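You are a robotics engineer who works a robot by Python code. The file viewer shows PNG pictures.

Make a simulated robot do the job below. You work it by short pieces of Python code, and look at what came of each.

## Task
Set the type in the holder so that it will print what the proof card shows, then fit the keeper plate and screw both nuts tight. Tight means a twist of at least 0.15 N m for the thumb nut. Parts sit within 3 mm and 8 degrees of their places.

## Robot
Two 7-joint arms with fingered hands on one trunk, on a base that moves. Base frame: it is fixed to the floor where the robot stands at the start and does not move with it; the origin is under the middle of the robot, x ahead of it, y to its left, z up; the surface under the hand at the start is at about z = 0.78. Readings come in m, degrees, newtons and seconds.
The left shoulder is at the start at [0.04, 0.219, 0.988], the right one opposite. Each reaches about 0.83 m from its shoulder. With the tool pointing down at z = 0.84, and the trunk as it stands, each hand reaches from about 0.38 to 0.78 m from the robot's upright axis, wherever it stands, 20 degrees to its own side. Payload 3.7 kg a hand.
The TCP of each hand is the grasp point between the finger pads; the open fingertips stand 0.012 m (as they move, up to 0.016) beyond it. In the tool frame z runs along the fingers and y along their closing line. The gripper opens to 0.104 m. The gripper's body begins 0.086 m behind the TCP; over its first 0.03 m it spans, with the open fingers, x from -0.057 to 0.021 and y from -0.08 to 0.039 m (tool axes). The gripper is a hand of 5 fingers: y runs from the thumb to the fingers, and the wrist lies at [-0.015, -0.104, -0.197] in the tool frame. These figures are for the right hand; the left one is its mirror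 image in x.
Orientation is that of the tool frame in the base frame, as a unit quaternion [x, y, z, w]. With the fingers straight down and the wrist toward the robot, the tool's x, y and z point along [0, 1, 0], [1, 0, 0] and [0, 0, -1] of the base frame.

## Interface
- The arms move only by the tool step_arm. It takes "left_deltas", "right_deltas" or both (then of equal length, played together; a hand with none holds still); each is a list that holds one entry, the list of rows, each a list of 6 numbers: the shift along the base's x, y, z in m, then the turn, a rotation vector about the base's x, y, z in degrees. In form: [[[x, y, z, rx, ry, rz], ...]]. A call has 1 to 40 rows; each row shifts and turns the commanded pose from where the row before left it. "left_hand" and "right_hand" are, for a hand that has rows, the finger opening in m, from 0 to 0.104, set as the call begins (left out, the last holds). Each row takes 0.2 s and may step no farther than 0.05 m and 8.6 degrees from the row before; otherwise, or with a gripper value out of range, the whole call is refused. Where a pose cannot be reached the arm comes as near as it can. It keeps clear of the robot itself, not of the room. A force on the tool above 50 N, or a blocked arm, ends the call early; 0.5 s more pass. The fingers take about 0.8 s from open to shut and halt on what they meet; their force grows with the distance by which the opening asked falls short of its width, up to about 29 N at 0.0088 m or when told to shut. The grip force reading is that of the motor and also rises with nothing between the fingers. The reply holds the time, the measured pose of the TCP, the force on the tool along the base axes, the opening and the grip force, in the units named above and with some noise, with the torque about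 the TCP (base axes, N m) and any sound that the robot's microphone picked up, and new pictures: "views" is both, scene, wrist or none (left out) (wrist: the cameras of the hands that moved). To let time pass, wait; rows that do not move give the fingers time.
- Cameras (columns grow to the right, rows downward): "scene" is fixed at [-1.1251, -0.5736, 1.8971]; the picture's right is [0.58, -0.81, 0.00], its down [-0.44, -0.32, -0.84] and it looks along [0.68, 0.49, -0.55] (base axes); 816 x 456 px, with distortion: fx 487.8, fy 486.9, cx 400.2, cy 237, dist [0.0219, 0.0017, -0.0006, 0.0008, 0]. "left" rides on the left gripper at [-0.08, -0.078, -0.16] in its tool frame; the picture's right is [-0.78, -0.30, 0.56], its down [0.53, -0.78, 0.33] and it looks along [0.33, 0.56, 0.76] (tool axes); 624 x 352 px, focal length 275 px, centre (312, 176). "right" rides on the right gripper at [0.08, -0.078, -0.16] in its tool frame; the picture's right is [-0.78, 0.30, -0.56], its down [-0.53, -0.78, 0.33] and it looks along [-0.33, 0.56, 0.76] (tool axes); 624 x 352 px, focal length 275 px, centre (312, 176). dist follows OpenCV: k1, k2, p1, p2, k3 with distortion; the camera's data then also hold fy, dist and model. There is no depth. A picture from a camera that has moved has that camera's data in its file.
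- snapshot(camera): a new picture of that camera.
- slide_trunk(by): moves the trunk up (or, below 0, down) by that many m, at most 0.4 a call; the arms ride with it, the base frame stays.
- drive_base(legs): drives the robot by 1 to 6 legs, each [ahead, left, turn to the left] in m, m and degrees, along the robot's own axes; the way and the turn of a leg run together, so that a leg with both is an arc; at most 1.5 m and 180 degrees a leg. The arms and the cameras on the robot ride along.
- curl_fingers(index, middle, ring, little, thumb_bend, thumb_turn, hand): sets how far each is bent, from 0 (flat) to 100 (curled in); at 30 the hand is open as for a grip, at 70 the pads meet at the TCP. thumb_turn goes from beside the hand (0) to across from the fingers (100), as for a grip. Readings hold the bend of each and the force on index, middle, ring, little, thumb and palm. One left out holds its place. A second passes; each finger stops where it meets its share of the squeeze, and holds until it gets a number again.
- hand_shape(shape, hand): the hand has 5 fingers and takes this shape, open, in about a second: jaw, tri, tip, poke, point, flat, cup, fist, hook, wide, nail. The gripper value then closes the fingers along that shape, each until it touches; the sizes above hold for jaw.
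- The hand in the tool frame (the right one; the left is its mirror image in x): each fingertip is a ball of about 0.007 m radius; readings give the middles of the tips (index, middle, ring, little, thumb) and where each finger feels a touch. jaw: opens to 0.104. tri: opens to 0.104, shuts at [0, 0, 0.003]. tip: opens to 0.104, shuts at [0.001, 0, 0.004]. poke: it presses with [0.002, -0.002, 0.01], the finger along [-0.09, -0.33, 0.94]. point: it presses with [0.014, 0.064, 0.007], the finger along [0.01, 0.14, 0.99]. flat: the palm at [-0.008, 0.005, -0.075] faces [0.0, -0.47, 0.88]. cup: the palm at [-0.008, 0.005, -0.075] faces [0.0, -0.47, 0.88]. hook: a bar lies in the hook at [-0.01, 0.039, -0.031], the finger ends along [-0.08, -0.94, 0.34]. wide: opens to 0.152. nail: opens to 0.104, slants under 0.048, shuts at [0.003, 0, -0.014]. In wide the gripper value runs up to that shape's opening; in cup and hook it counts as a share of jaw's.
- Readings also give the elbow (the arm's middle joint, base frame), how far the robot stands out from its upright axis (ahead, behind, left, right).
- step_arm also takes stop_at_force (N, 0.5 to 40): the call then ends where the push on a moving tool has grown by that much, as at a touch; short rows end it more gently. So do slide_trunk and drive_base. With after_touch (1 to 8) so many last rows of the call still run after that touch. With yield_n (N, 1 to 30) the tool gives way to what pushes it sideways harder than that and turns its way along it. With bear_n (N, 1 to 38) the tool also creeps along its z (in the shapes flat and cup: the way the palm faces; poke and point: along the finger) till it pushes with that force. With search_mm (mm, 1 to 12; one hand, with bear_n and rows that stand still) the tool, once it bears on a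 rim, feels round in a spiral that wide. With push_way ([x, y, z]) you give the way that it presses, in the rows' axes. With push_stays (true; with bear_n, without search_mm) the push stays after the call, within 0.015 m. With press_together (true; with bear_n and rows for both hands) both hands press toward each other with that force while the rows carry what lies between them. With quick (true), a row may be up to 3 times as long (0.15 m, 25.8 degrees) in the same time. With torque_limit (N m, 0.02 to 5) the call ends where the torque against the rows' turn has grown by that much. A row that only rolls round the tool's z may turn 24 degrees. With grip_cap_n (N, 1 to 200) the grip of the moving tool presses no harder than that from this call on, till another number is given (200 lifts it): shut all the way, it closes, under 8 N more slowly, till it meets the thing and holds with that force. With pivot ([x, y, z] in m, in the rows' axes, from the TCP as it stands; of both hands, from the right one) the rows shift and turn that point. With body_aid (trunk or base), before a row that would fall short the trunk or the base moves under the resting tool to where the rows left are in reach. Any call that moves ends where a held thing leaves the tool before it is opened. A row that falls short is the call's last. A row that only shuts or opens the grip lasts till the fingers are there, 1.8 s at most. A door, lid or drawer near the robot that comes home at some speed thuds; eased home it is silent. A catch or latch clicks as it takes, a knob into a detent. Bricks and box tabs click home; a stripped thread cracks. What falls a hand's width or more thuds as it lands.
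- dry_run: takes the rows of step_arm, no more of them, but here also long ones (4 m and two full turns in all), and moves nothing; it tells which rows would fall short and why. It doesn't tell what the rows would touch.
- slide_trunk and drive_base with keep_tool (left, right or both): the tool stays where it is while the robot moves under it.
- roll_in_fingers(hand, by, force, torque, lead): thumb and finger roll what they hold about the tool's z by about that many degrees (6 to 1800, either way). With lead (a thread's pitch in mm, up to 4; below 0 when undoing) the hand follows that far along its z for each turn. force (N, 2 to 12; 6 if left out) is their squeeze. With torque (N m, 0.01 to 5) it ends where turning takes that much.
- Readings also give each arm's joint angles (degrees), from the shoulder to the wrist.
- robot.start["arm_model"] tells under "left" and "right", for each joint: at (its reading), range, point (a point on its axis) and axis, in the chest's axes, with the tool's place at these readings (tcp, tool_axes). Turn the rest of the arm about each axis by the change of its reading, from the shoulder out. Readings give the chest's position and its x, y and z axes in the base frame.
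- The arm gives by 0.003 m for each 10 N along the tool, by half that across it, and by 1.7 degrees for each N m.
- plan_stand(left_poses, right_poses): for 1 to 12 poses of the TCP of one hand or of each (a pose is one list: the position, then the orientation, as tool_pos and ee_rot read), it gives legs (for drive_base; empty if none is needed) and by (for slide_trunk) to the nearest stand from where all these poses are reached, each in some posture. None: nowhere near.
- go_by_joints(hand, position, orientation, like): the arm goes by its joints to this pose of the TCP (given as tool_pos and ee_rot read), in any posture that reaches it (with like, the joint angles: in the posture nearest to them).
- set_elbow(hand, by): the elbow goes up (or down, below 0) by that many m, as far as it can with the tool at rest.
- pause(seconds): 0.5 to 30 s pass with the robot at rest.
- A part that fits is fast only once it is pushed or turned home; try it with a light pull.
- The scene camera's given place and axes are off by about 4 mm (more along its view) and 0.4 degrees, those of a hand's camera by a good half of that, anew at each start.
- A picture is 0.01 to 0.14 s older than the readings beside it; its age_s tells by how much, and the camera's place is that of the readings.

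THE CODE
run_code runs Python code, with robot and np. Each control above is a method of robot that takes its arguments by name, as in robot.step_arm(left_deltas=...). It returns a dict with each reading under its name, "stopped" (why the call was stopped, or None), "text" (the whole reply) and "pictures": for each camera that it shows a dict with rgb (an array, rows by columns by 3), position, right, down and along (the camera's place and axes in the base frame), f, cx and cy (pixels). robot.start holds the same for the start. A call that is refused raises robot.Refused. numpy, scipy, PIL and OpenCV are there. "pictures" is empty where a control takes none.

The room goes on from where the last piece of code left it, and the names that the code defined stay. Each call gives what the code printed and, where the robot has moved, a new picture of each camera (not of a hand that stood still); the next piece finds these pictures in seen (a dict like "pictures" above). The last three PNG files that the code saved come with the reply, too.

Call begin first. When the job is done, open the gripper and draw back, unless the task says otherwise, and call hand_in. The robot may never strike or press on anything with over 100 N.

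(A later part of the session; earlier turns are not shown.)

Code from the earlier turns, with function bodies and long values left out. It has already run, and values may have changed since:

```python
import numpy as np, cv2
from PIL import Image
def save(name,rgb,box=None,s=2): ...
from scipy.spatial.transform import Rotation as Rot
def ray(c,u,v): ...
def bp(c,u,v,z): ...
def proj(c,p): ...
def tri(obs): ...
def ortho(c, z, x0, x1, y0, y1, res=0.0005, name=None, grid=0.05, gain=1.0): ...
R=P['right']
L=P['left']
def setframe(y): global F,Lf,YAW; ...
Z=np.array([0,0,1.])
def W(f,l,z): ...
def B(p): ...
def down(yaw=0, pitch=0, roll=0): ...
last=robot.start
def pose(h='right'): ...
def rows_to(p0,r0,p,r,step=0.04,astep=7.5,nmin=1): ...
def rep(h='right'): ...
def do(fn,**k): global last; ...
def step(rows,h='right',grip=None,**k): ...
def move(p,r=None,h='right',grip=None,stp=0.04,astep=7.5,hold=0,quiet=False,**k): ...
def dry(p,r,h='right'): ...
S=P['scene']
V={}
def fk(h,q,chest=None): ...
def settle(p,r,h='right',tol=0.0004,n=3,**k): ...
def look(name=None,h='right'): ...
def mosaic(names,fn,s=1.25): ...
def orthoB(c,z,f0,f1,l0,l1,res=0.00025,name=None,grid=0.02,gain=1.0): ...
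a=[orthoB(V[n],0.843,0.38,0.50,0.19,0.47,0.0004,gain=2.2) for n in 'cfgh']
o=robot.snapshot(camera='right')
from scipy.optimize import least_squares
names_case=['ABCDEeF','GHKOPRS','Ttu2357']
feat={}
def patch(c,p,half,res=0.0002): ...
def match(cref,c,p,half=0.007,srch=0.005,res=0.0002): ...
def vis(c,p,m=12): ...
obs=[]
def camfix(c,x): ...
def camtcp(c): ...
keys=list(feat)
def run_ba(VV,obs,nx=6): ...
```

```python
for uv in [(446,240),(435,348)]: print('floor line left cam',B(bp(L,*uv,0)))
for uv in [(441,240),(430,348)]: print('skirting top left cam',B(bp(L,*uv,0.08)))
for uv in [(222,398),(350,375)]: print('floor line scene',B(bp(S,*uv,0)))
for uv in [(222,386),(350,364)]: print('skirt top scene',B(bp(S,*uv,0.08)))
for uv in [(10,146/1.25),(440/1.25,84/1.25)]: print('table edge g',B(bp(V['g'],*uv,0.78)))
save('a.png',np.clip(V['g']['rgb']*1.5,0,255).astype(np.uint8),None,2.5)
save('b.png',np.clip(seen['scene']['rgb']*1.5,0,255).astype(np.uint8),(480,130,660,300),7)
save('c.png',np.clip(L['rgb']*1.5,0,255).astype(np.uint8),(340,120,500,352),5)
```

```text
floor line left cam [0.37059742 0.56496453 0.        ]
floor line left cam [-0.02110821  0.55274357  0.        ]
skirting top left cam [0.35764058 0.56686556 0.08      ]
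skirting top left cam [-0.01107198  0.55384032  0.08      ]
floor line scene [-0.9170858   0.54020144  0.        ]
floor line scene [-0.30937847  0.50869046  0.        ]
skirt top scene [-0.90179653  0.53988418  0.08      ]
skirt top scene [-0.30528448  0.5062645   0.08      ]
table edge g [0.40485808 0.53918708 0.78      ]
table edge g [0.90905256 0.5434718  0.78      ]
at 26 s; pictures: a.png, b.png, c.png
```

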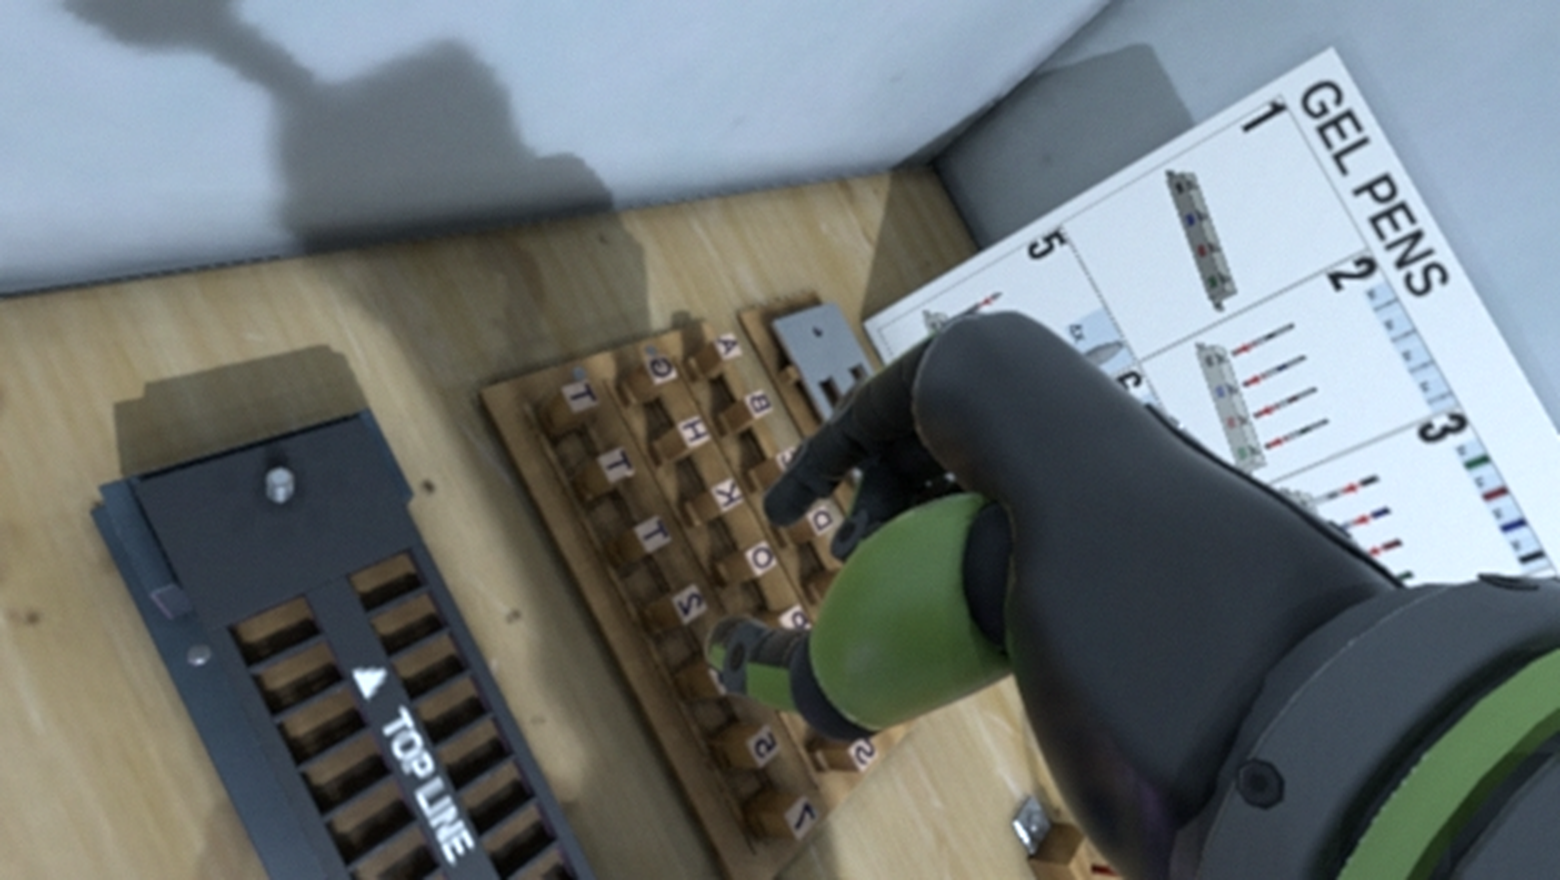

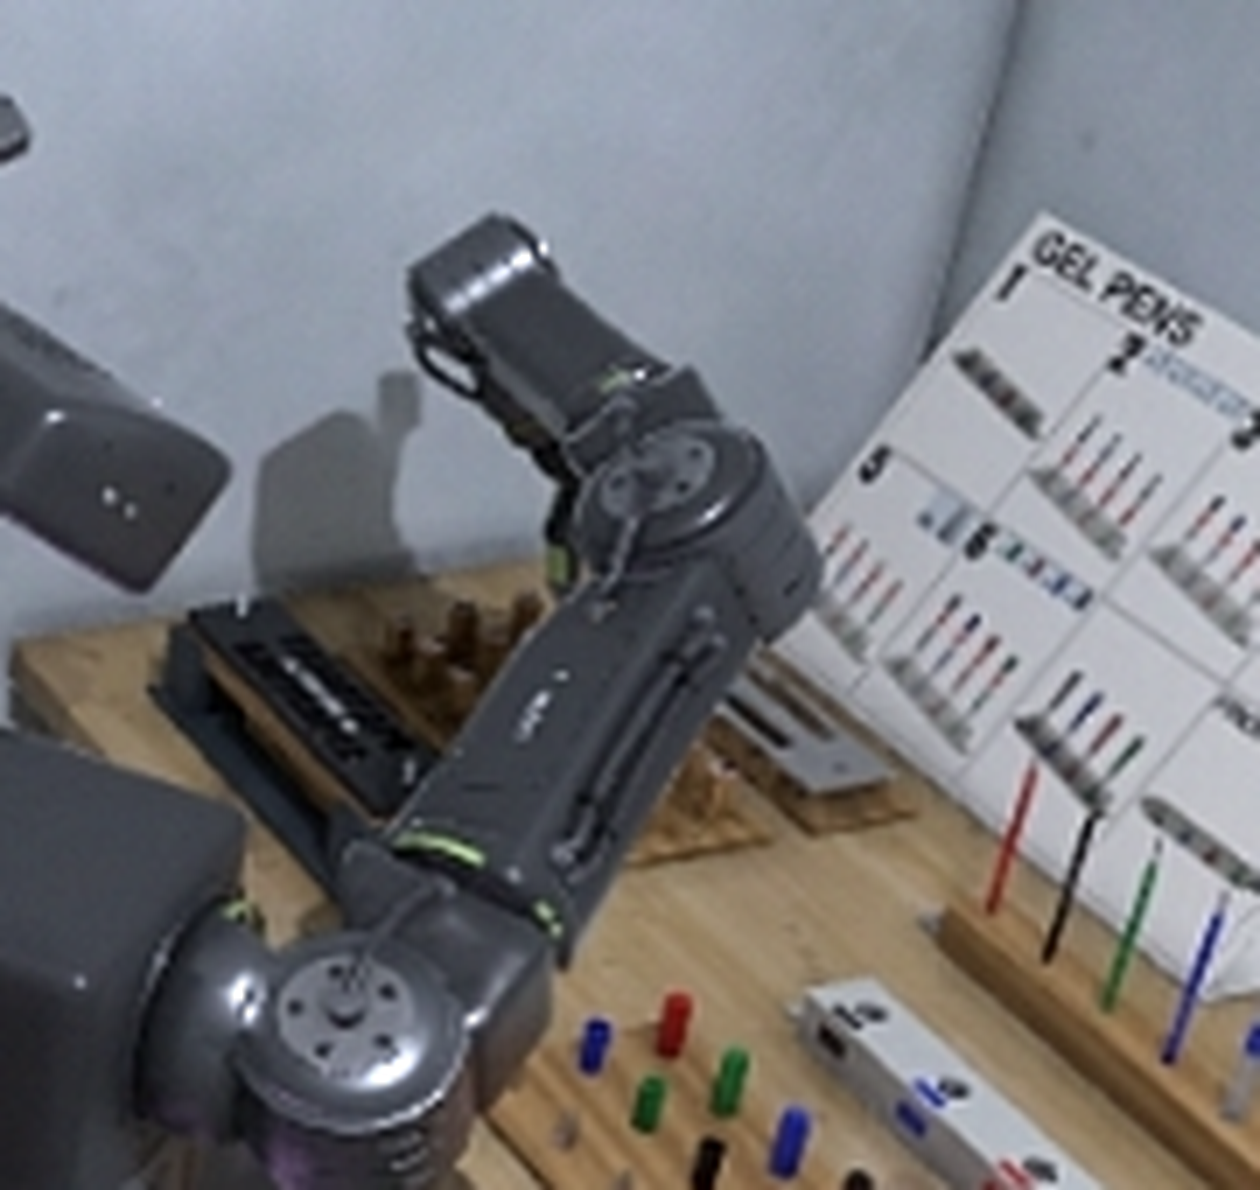

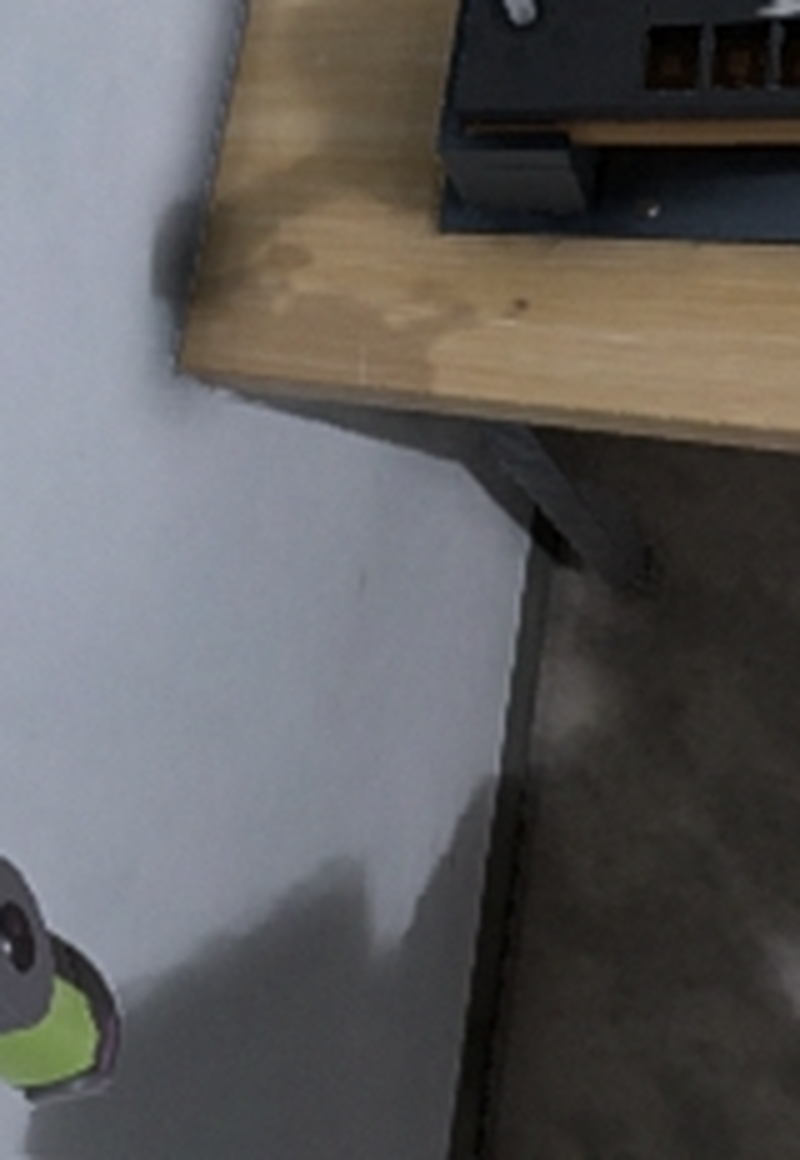

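```python
RW=down(0,0,8)
print(B(RW.apply([0,0,1])),B(RW.apply([0.08,-0.078,-0.16])))
for p in [W(0.641,0.4315,0.815),W(0.641,0.4315,0.90),W(0.72,0.33,0.80),W(0.437,0.43,0.90)]:
    dry(p,RW)
move(W(0.452,0.251,0.90),RW,grip=0.0,hold=3)
c=look('j'); print(last['right_fingertips'],last['right_gripper_width'],last['right_grasp_force'],last['right_joint angles'])
im=orthoB(c,0.845,0.38,0.50,0.19,0.47,0.00025,'a.png',gain=2.2)
save('b.png',np.clip(c['rgb']*1.8,0,255).astype(np.uint8),(220,160,380,300),8)
```

```text
[-2.34329276e-17  1.39173101e-01 -9.90268069e-01] [-0.078       0.05695375  0.16957674]
right hand would fall short: row 4, 5, 6 (row 4: the arm is stretched; short by 0.004 m and 0.0 degrees; no clear posture reaches the last pose from here; it does with the base 0.1 m ahead and 0.0 to the left; with body_aid the robot looks for a place from which the rows are in reach)
right fingertips at the last pose, as now bent (base frame): [[0.789, -0.071, 0.812], [0.76, -0.068, 0.861], [0.747, -0.08, 0.867], [0.739, -0.089, 0.872], [0.755, -0.044, 0.813]]
right hand would fall short: row 3, 4, 5 (row 3: the arm is stretched; short by 0.007 m and 1.0 degrees; no clear posture reaches the last pose from here; it does with the base 0.1 m ahead and 0.0 to the left; with body_aid the robot looks for a place from which the rows are in reach)
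right fingertips at the last pose, as now bent (base frame): [[0.789, -0.071, 0.897], [0.76, -0.069, 0.946], [0.747, -0.08, 0.952], [0.739, -0.089, 0.957], [0.755, -0.044, 0.898]]
right hand would fall short: row 6 (row 6: the arm is stretched; short by 0.023 m and 3.0 degrees; no clear posture reaches the last pose from here; it does with the base 0.1 m ahead and 0.0 to the left; it does with the tool turned by [24.0, -19.0, 0.0] degrees about the base axes; with body_aid the robot looks for a place from which the rows are in reach)
right fingertips at the last pose, as now bent (base frame): [[0.789, -0.2, 0.797], [0.759, -0.197, 0.846], [0.746, -0.208, 0.852], [0.738, -0.217, 0.857], [0.754, -0.173, 0.798]]
every row is in reach
right fingertips at the last pose, as now bent (base frame): [[0.628, 0.054, 0.897], [0.598, 0.056, 0.946], [0.585, 0.045, 0.952], [0.577, 0.036, 0.957], [0.593, 0.081, 0.898]]
t=27.7 right B [0.453  0.2507 0.901 ] F [ 0.8  0.5 -0.6] w 0.0 g 28.9 elbowB [ 0.426 -0.068  1.154] stop: None
[[0.005, -0.0118, -0.0038], [-0.0088, -0.0002, -0.0573], [-0.0248, -0.0052, -0.0649], [-0.037, -0.0059, -0.0702], [-0.0062, 0.0086, -0.004]] 0.0 28.3 [125.0, 21.5, -112.8, 102.9, -97.1, 84.2, -61.5]
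at 28 s; pictures: scene, right, a.png, b.png
```

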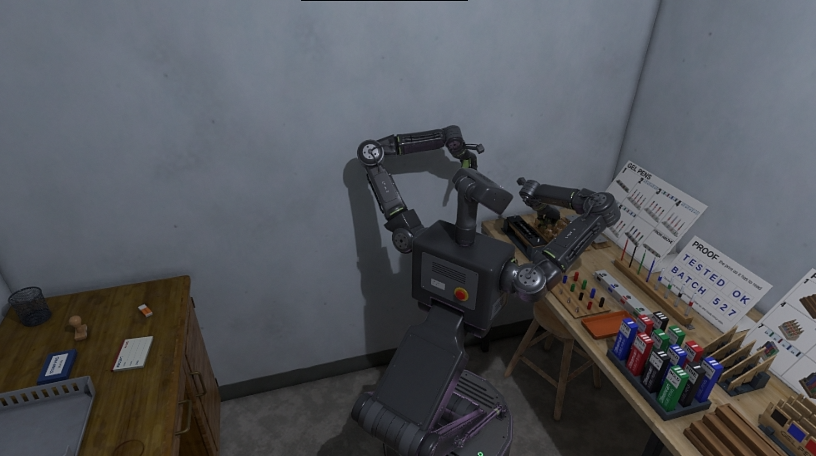

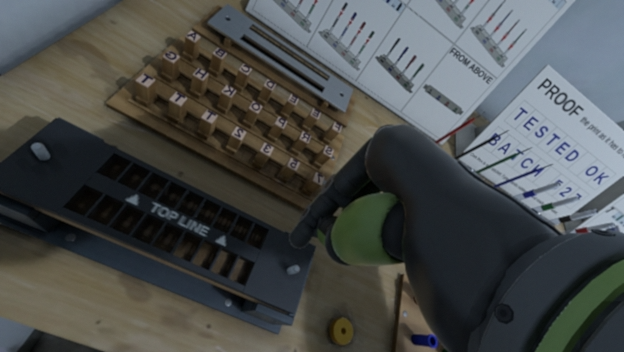

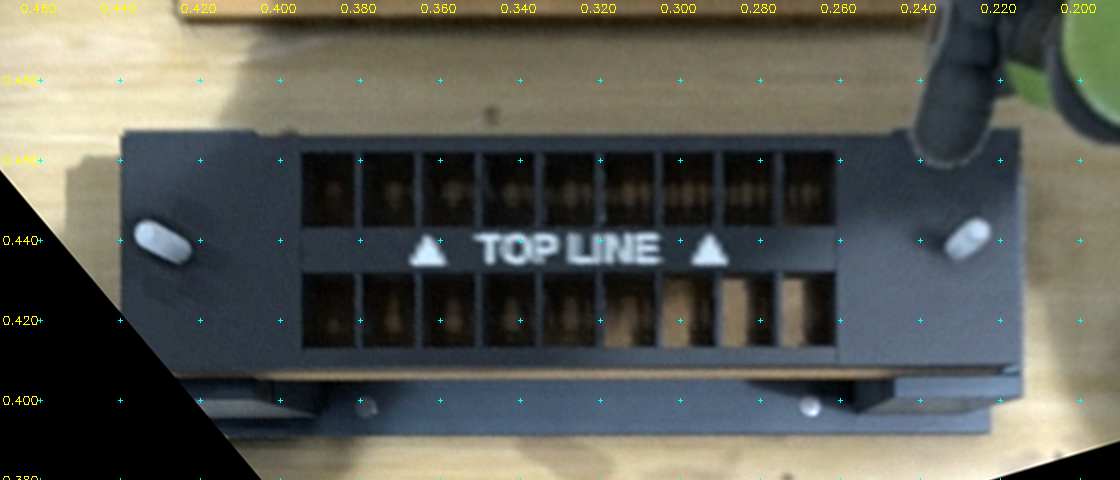

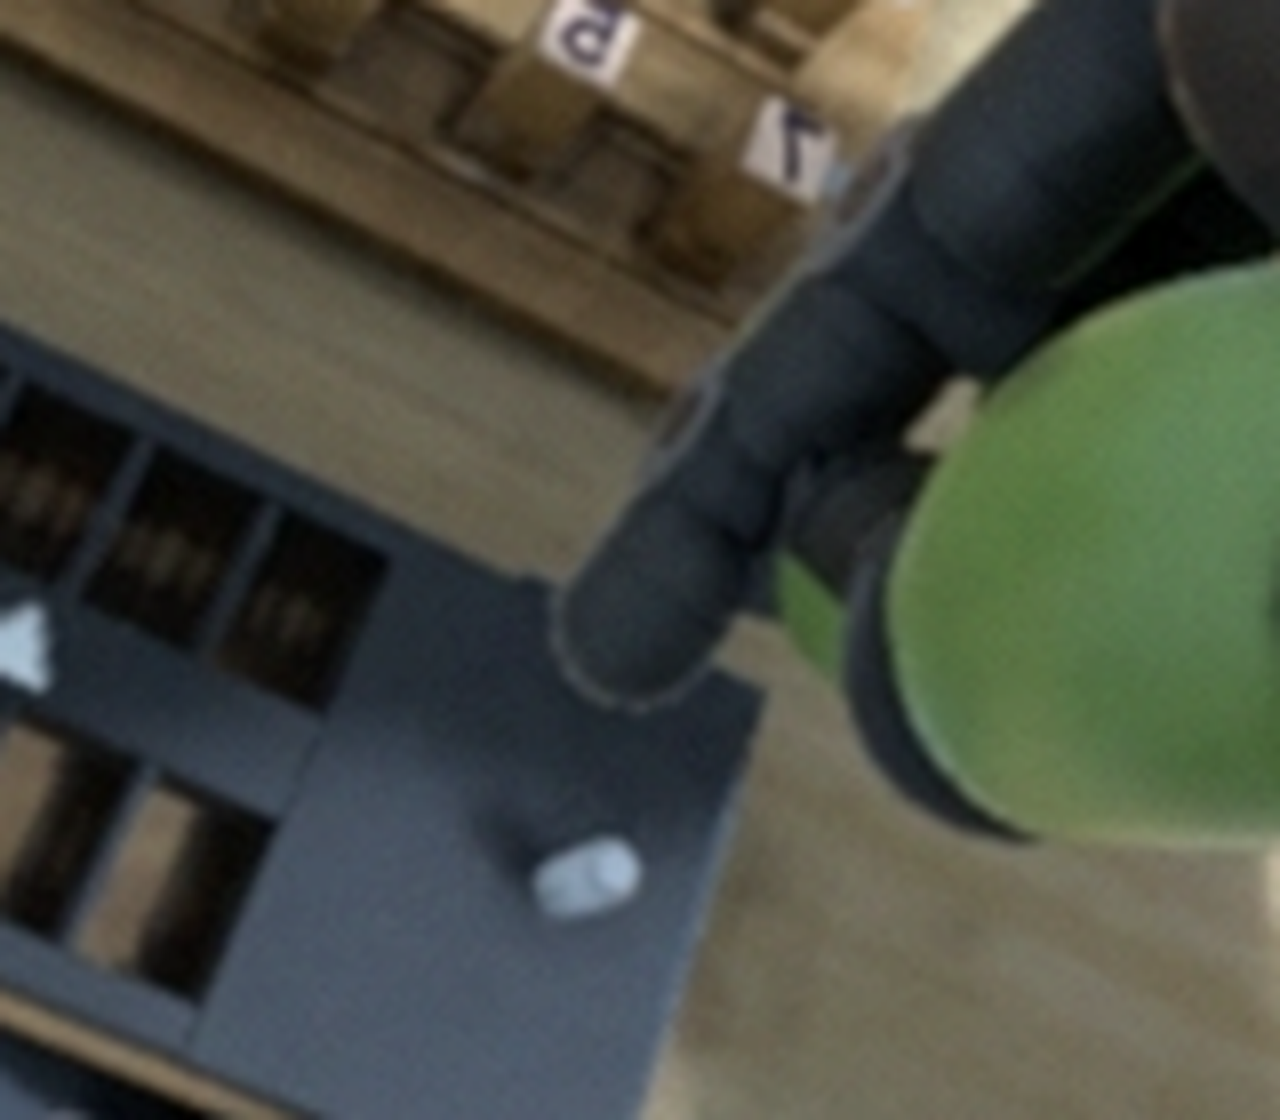

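```python
step([[0]*6]*3,grip=0.02,grip_cap_n=6); print(last['right_fingertips'])
for uv in [(506,376),(557,419),(598,387),(548,349),(486,351)]: print('stool foot',np.round(B(bp(S,*uv,0)),3))
for uv in [(512,425),(500,393),(470,373),(505,450)]: print('base rim',np.round(B(bp(S,*uv,0.25)),3),np.round(B(bp(S,*uv,0.15)),3))
for uv in [(0,320),(45,319),(75,328),(100,350)]: print('base rim R',np.round(B(bp(R,*uv,0.25)),3))
save('a.png',np.clip(seen['scene']['rgb']*1.8,0,255).astype(np.uint8),(330,230,660,456),4)
ee=lambda r: list(r.as_quat())
o=robot.plan_stand(right_poses=[list(p)+ee(RW) for p in [W(0.641,0.4315,0.815),W(0.641,0.4315,0.90),W(0.72,0.33,0.80),W(0.437,0.43,0.90),W(0.42,0.137,0.79),W(0.42,0.27,0.87)]]); print(o['text'])
```

```text
[[-0.0001, 0.0174, 0.0045], [-0.009, -0.0041, -0.0465], [-0.0253, -0.0066, -0.0553], [-0.0369, -0.0079, -0.0623], [-0.0003, -0.0181, 0.0032]]
stool foot [ 0.431  0.288 -0.   ]
stool foot [ 0.54  -0.002 -0.   ]
stool foot [ 0.827  0.102 -0.   ]
stool foot [0.725 0.391 0.   ]
stool foot [0.406 0.469 0.   ]
base rim [ 0.217 -0.128  0.25 ] [ 0.262 -0.067  0.15 ]
base rim [0.24  0.024 0.25 ] [0.287 0.095 0.15 ]
base rim [0.162 0.157 0.25 ] [0.204 0.236 0.15 ]
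base rim [ 0.143 -0.218  0.25 ] [ 0.184 -0.161  0.15 ]
base rim R [0.126 0.231 0.25 ]
base rim R [0.188 0.192 0.25 ]
base rim R [0.229 0.143 0.25 ]
base rim R [0.256 0.068 0.25 ]
legs: [[0.15, 0.0, 0.0], [0.0, 0.0, 15.0]]
by: 0.2
at 30 s; pictures: scene, right, a.png
```

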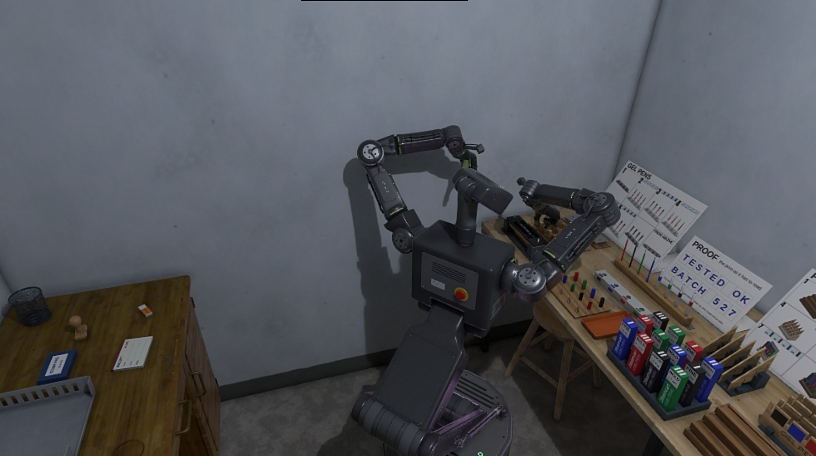

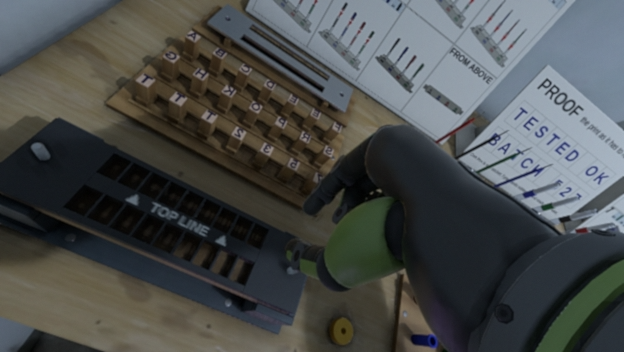

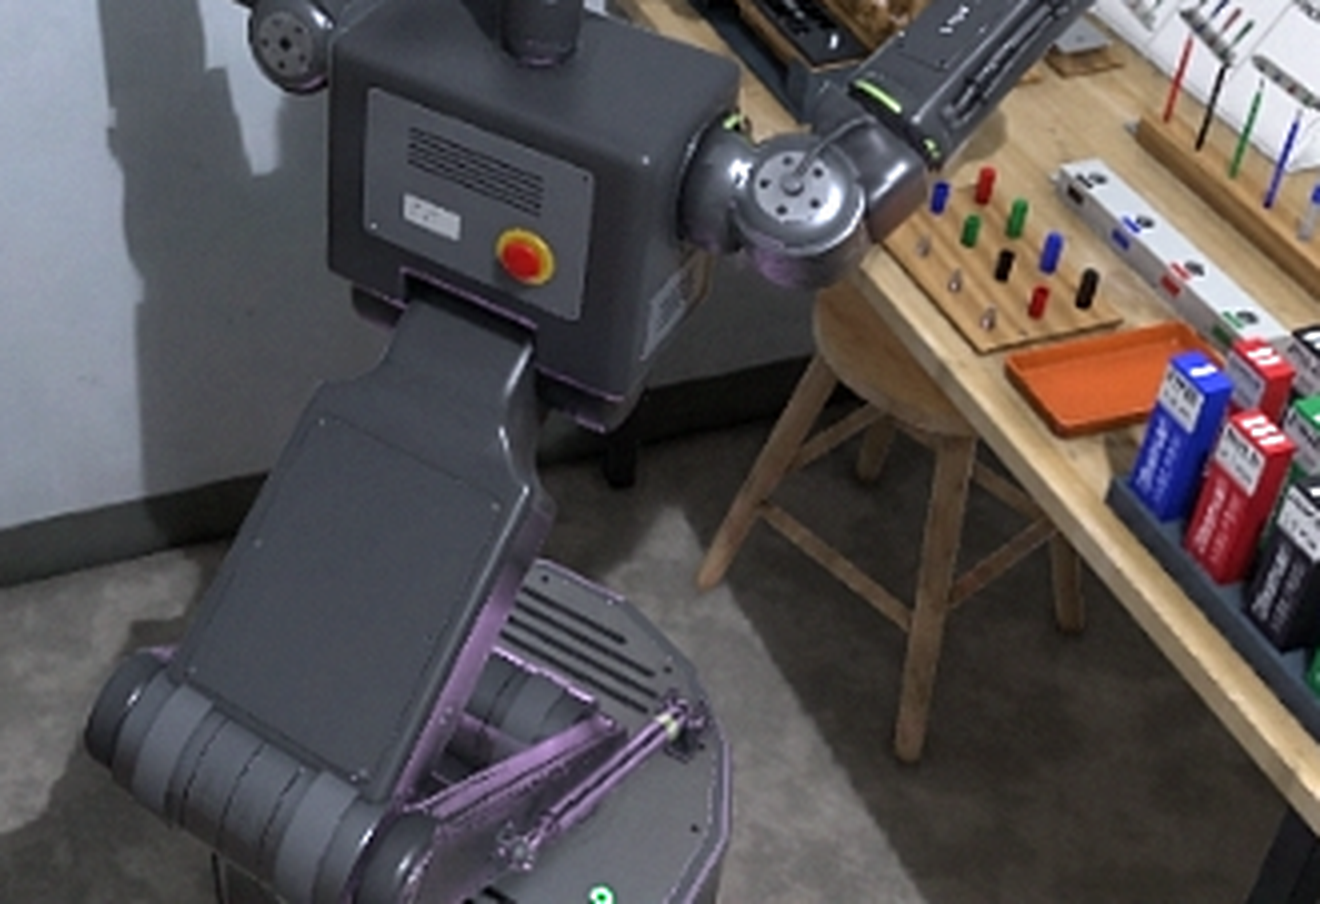

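```python
move(W(0.453,0.25,0.94),RW)
pl,rl=pose('left')
o=dry(np.array([0.30,0.25,1.12]),rl,'left')
if 'every row' in o['text']:
    move(np.array([0.355,0.23,1.095]),rl,'left')
    if B(last['left_elbow'])[1]<0.43: move(np.array([0.30,0.25,1.12]),rl,'left')
print([np.round(B(x),3) for x in fk('left',last['left_joint angles'])[2]])
```

```text
t=30.6 right B [0.4528 0.2487 0.9387] F [-0.1  0.2  0.5] w 0.0207 g 0.0 elbowB [ 0.418 -0.078  1.168] stop: None
every row is in reach
left fingertips at the last pose, as now bent (base frame): [[0.357, 0.242, 1.12], [0.358, 0.259, 1.119], [0.359, 0.276, 1.123], [0.356, 0.291, 1.142], [0.24, 0.248, 1.121]]
t=32.0 left B [0.1384 0.3979 1.0984] F [0.  0.1 0. ] w 0.1036 g 0.0 elbowB [-0.227  0.395  1.208] stop: None
t=33.0 left B [0.0783 0.3828 1.1174] F [0.3 0.7 0.3] w 0.1036 g 0.1 elbowB [-0.267  0.395  1.18 ] stop: None
[array([-0.063,  0.144,  0.989]), array([-0.105,  0.198,  0.989]), array([-0.158,  0.257,  1.042]), array([-0.266,  0.394,  1.18 ]), array([-0.189,  0.382,  1.235]), array([-0.015,  0.331,  1.317]), array([0.012, 0.351, 1.273])]
at 33 s; pictures: scene, right, left
```

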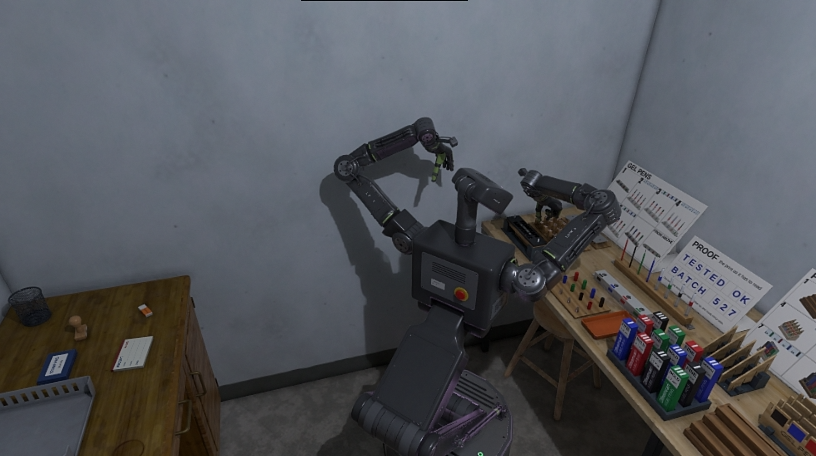

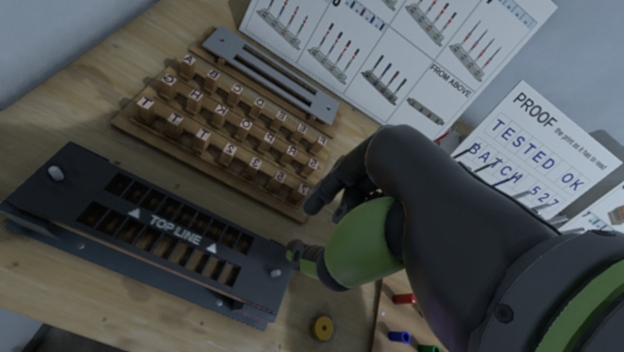

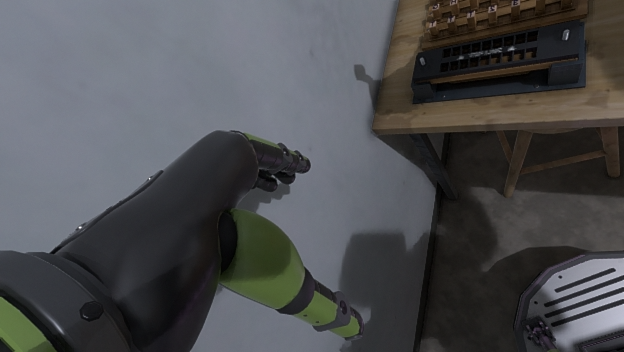

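```python
d=W(0.09,0.025,0)
o=do(robot.drive_base,legs=[[float(d[0]),float(d[1]),0.0]]); print(o['text'])
rep();rep('left')
for p in [W(0.641,0.4315,0.815),W(0.72,0.33,0.80),W(0.42,0.27,0.86),W(0.42,0.137,0.79)]:
    dry(p,RW)
```

```text
t: 34.6
left_tool_pos: [0.3873, 0.2166, 1.119]
left_ee_rot: [0.707, 0.708, -0.002, -0.002]
left_contact_force: [0.0, -0.6, -0.5]
left_torque: [0.0, -0.01, 0.02]
left_gripper_width: 0.1036
left_grasp_force: 0.0
left_shape: jaw
left_bend: [30.0, 30.0, 30.0, 30.0, 30.0, 97.0]
left_finger forces: [0.0, 0.0, 0.0, 0.0, 0.0, 0.0]
left_fingertips: [[-0.0066, 0.0583, 0.0026], [0.0106, 0.0596, 0.0036], [0.028, 0.0603, 0.0], [0.0427, 0.0574, -0.0188], [0.0001, -0.059, 0.0022]]
left_joint angles: [5.1, 124.2, 51.7, 114.2, 121.9, -90.6, 47.9]
left_elbow: [0.1234, 0.4362, 1.1791]
right_tool_pos: [0.5984, -0.1206, 0.9389]
right_ee_rot: [0.897, 0.437, 0.06, -0.03]
right_contact_force: [0.1, 1.6, -0.5]
right_torque: [-0.01, 0.02, 0.01]
right_gripper_width: 0.0207
right_grasp_force: 0.1
right_shape: tip
right_bend: [62.0, 93.0, 95.0, 96.0, 62.0, 100.0]
right_finger forces: [0.1, 0.0, 0.0, 0.0, 0.0, 0.1]
right_fingertips: [[-0.0001, 0.0174, 0.0045], [-0.009, -0.0041, -0.0465], [-0.0253, -0.0066, -0.0553], [-0.0369, -0.0079, -0.0623], [-0.0003, -0.0181, 0.0032]]
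right_joint angles: [128.0, 21.7, -110.2, 100.1, -93.3, 87.1, -66.0]
right_elbow: [0.369, -0.3568, 1.1668]
trunk travel left (down, up): [-0.225, 0.246]
robot x, y, heading: [0.0876, -0.0361, 0.4]
stands out: [0.548, 0.428, 0.551, 0.386]
chest position: [0.0889, -0.0364, 0.9882]
chest axes: [[1.0, 0.0016, -0.0014], [-0.0016, 1.0, -0.0006], [0.0014, 0.0006, 1.0]]
t=34.6 right B [0.5448 0.2753 0.9389] F [-0.9  1.3 -0.5] w 0.0207 g 0.1 elbowB [ 0.511 -0.052  1.167] stop: None
t=34.6 left B [0.1704 0.4097 1.119 ] F [ 0.4 -0.5 -0.5] w 0.1036 g 0.0 elbowB [-0.173  0.419  1.179] stop: None
every row is in reach
right fingertips at the last pose, as now bent (base frame): [[0.783, -0.067, 0.811], [0.757, -0.067, 0.86], [0.744, -0.079, 0.867], [0.735, -0.088, 0.871], [0.756, -0.046, 0.812]]
every row is in reach
right fingertips at the last pose, as now bent (base frame): [[0.782, -0.196, 0.797], [0.756, -0.195, 0.846], [0.743, -0.207, 0.853], [0.734, -0.216, 0.857], [0.755, -0.174, 0.798]]
every row is in reach
right fingertips at the last pose, as now bent (base frame): [[0.51, -0.057, 0.856], [0.483, -0.057, 0.906], [0.47, -0.068, 0.912], [0.462, -0.078, 0.917], [0.482, -0.036, 0.857]]
right hand would fall short: row 6 (row 6: joint 4 at its end (1 is at the shoulder); short by 0.011 m and 0.0 degrees; the last pose is in reach with the trunk moved by -0.05 m; with body_aid the robot looks for a place from which the rows are in reach)
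right fingertips at the last pose, as now bent (base frame): [[0.427, -0.161, 0.786], [0.401, -0.161, 0.836], [0.388, -0.173, 0.842], [0.379, -0.182, 0.847], [0.4, -0.14, 0.787]]
at 35 s; pictures: scene, right, left
```

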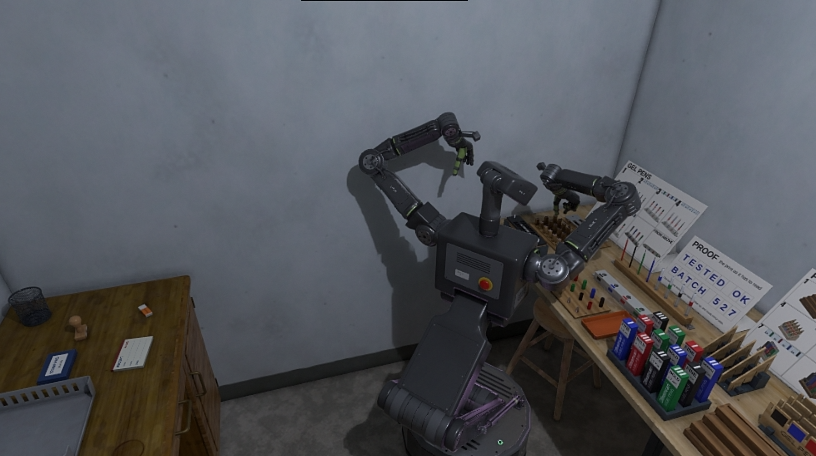

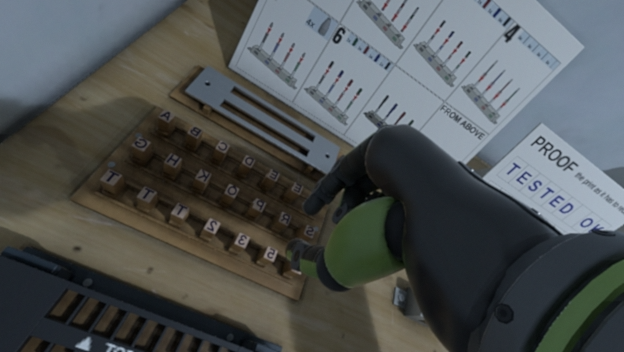

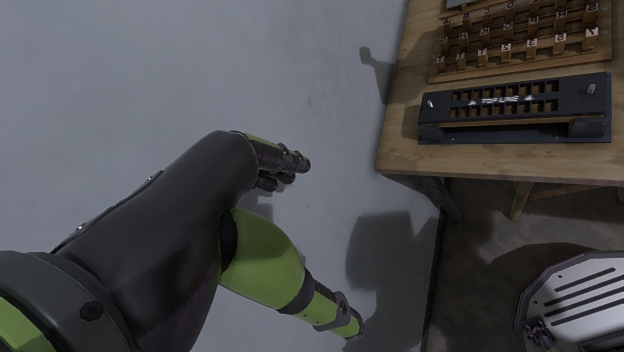

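```python
def look(name=None,h='right',n=2):
    o=step([[0]*6]*n,h,views='wrist'); c=dict(o['pictures'][h]); c['tp'],c['tr']=pose(h); c['tips']=np.array(last[h+'_fingertips'])
    c['q']=last[h+'_joint angles']; c['fk']=fk(h,c['q'])[:2]
    if name: V[name]=c
    return c
NEW=[]
plan=[(W(0.60,0.28,0.89),down(0,0,8)),(W(0.60,0.34,0.88),down(0,0,25)),(W(0.58,0.25,0.90),down(0,0,-12)),(W(0.56,0.27,0.90),down(0,-18,8)),(W(0.58,0.27,0.90),down(0,18,8)),
      (W(0.53,0.30,0.92),down(30,0,8)),(W(0.50,0.30,0.91),down(0,0,22)),(W(0.47,0.25,0.92),down(0,0,-8)),(W(0.50,0.26,0.91),down(0,15,8)),(W(0.46,0.30,0.90),down(0,0,8)),(W(0.437,0.251,0.895),RW)]
for i,(p,r) in enumerate(plan):
    p0,r0=pose(); o=robot.dry_run(right_deltas=[rows_to(p0,r0,p,r)])
    if 'every row' in o['text']:
        move(p,r,grip=0.012); look('n%d'%i); NEW.append('n%d'%i)
    else: print(i,o['text'])
mosaic(NEW,'a.png',1.0)
print(last['right_fingertips'])
```

```text
t=35.4 right B [0.6008 0.2794 0.8909] F [-0.1 -0.2 -0.1] w 0.0163 g 0.1 elbowB [ 0.532 -0.052  1.134] stop: None
t=37.2 right B [0.6015 0.3401 0.881 ] F [ 0.6 -0.3  0.8] w 0.0102 g 0.1 elbowB [ 0.541 -0.042  1.113] stop: None
t=39.6 right B [0.5773 0.2475 0.8988] F [ 0.6 -0.1 -1.1] w 0.0102 g 0.1 elbowB [ 0.507 -0.007  1.153] stop: None
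t=41.5 right B [0.5587 0.2718 0.8983] F [ 0.2  1.  -0.6] w 0.0102 g 0.0 elbowB [ 0.541 -0.064  1.124] stop: None
t=43.4 right B [0.5788 0.2695 0.9025] F [ 0.6  0.5 -0.4] w 0.0102 g 0.0 elbowB [ 0.506 -0.021  1.164] stop: None
t=45.3 right B [0.5323 0.3018 0.9213] F [-0.1  0.7 -0.1] w 0.0102 g 0.1 elbowB [ 0.531 -0.072  1.146] stop: None
t=47.2 right B [0.4983 0.2995 0.9087] F [-0.8  0.7  0.6] w 0.0102 g 0.1 elbowB [ 0.515 -0.047  1.159] stop: None
t=49.3 right B [0.4695 0.2511 0.9198] F [0.1 0.6 0.8] w 0.0102 g 0.1 elbowB [ 0.478 -0.003  1.183] stop: None
t=50.8 right B [0.5004 0.259  0.9132] F [-0.4 -0.7 -0.8] w 0.0102 g 0.1 elbowB [ 0.474 -0.014  1.195] stop: None
t=52.3 right B [0.4564 0.2978 0.8995] F [0.3 0.1 0.2] w 0.0102 g 0.0 elbowB [0.484 0.004 1.173] stop: None
t=53.6 right B [0.4396 0.2525 0.895 ] F [-0.2  0.2  0. ] w 0.0102 g 0.1 elbowB [ 0.491 -0.021  1.181] stop: None
[[0.0013, 0.0119, 0.0034], [-0.0102, -0.0043, -0.0463], [-0.0255, -0.0075, -0.0554], [-0.0359, -0.0085, -0.0613], [0.0, -0.0141, 0.0028]]
at 54 s; pictures: scene, right
```

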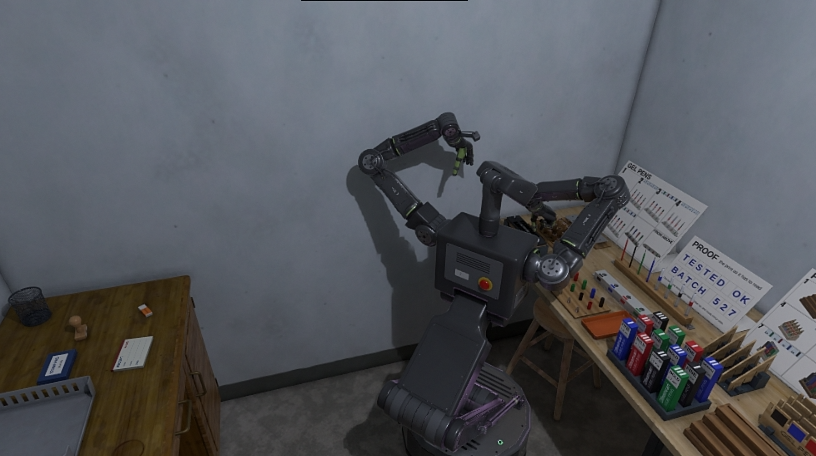

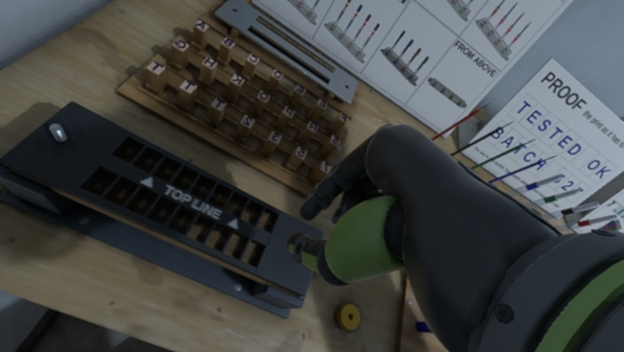

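```python
move(W(0.437,0.251,0.872),RW); look('n11'); NEW.append('n11')
o=step([[0,0,-0.002,0,0,0]]*12,stop_at_force=2.5); rep(); print(o['text'])
c=look('touch'); rep(); print(last['right_fingertips'],last['right_finger forces'])
step([[0,0,0.01,0,0,0]]*3); rep()
save('a.png',np.clip(c['rgb']*1.8,0,255).astype(np.uint8),(220,160,380,300),8)
```

```text
t=54.6 right B [0.4362 0.2506 0.8727] F [ 0.3  0.3 -0.5] w 0.0102 g 0.0 elbowB [ 0.496 -0.015  1.173] stop: None
t=57.4 right B [0.4373 0.251  0.8571] F [ 0.4 -0.5  1.6] w 0.0102 g 0.2 elbowB [ 0.494 -0.008  1.17 ] stop: stopped in row 9 (right hand): the force on the tool changed by as much as was asked; the commanded pose now lies on the row's line, as far along as the tool got
t: 57.4
left_tool_pos: [0.3861, 0.2156, 1.1187]
left_ee_rot: [0.707, 0.708, -0.001, 0.0]
left_contact_force: [0.9, 0.7, 0.7]
left_torque: [-0.03, -0.03, -0.01]
left_gripper_width: 0.1036
left_grasp_force: 0.0
left_shape: jaw
left_bend: [30.0, 30.0, 30.0, 30.0, 30.0, 97.0]
left_finger forces: [0.1, 0.0, 0.1, 0.1, 0.0, 0.0]
left_fingertips: [[-0.0066, 0.0583, 0.0026], [0.0106, 0.0596, 0.0036], [0.028, 0.0603, 0.0], [0.0427, 0.0574, -0.0188], [0.0001, -0.059, 0.0022]]
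left_joint angles: [5.1, 124.2, 51.8, 114.2, 121.9, -90.6, 47.9]
left_elbow: [0.1241, 0.4317, 1.1785]
right_tool_pos: [0.4989, -0.0732, 0.8571]
right_ee_rot: [0.897, 0.436, 0.064, -0.03]
right_contact_force: [0.0, -0.6, 1.6]
right_torque: [0.01, 0.0, -0.03]
right_gripper_width: 0.0102
right_grasp_force: 0.2
right_shape: tip
right_bend: [64.0, 93.0, 95.0, 96.0, 66.0, 100.0]
right_finger forces: [0.8, 0.0, 0.1, 0.0, 0.3, 0.0]
right_fingertips: [[0.0, 0.013, 0.004], [-0.0102, -0.0043, -0.0463], [-0.0255, -0.0075, -0.0554], [-0.0359, -0.0085, -0.0613], [0.0, -0.0141, 0.0028]]
right_touch: [[-0.0011, 0.0144, 0.0115], -, -, -, [-0.0056, -0.0148, 0.0113]]
right_joint angles: [126.5, 13.8, -111.7, 119.5, -94.3, 86.4, -38.2]
right_elbow: [0.3827, -0.3118, 1.1702]
right joints allow a turn about the tool's z of: [250.0, -90.0]
trunk travel left (down, up): [-0.225, 0.246]
robot x, y, heading: [0.0876, -0.0361, 0.4]
stands out: [0.446, 0.428, 0.551, 0.345]
chest position: [0.0875, -0.0363, 0.9879]
chest axes: [[1.0, 0.0018, 0.0], [-0.0018, 1.0, -0.0012], [0.0, 0.0012, 1.0]]
stopped in row 9 (right hand): the force on the tool changed by as much as was asked; the commanded pose now lies on the row's line, as far along as the tool got
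t=58.2 right B [0.4373 0.2511 0.857 ] F [ 0.2 -0.5  2.2] w 0.0122 g 0.0 elbowB [ 0.494 -0.008  1.17 ] stop: None
[[0.0007, 0.0127, 0.0043], [-0.0102, -0.0043, -0.0463], [-0.0255, -0.0075, -0.0554], [-0.0359, -0.0085, -0.0613], [0.0, -0.0141, 0.0028]] [0.2, 0.0, 0.1, 0.0, 1.1, 0.0]
t=59.2 right B [0.4371 0.2517 0.8887] F [ 0.2 -0.5 -0.6] w 0.0105 g 0.0 elbowB [ 0.488 -0.018  1.18 ] stop: None
at 59 s; pictures: scene, right, a.png
```

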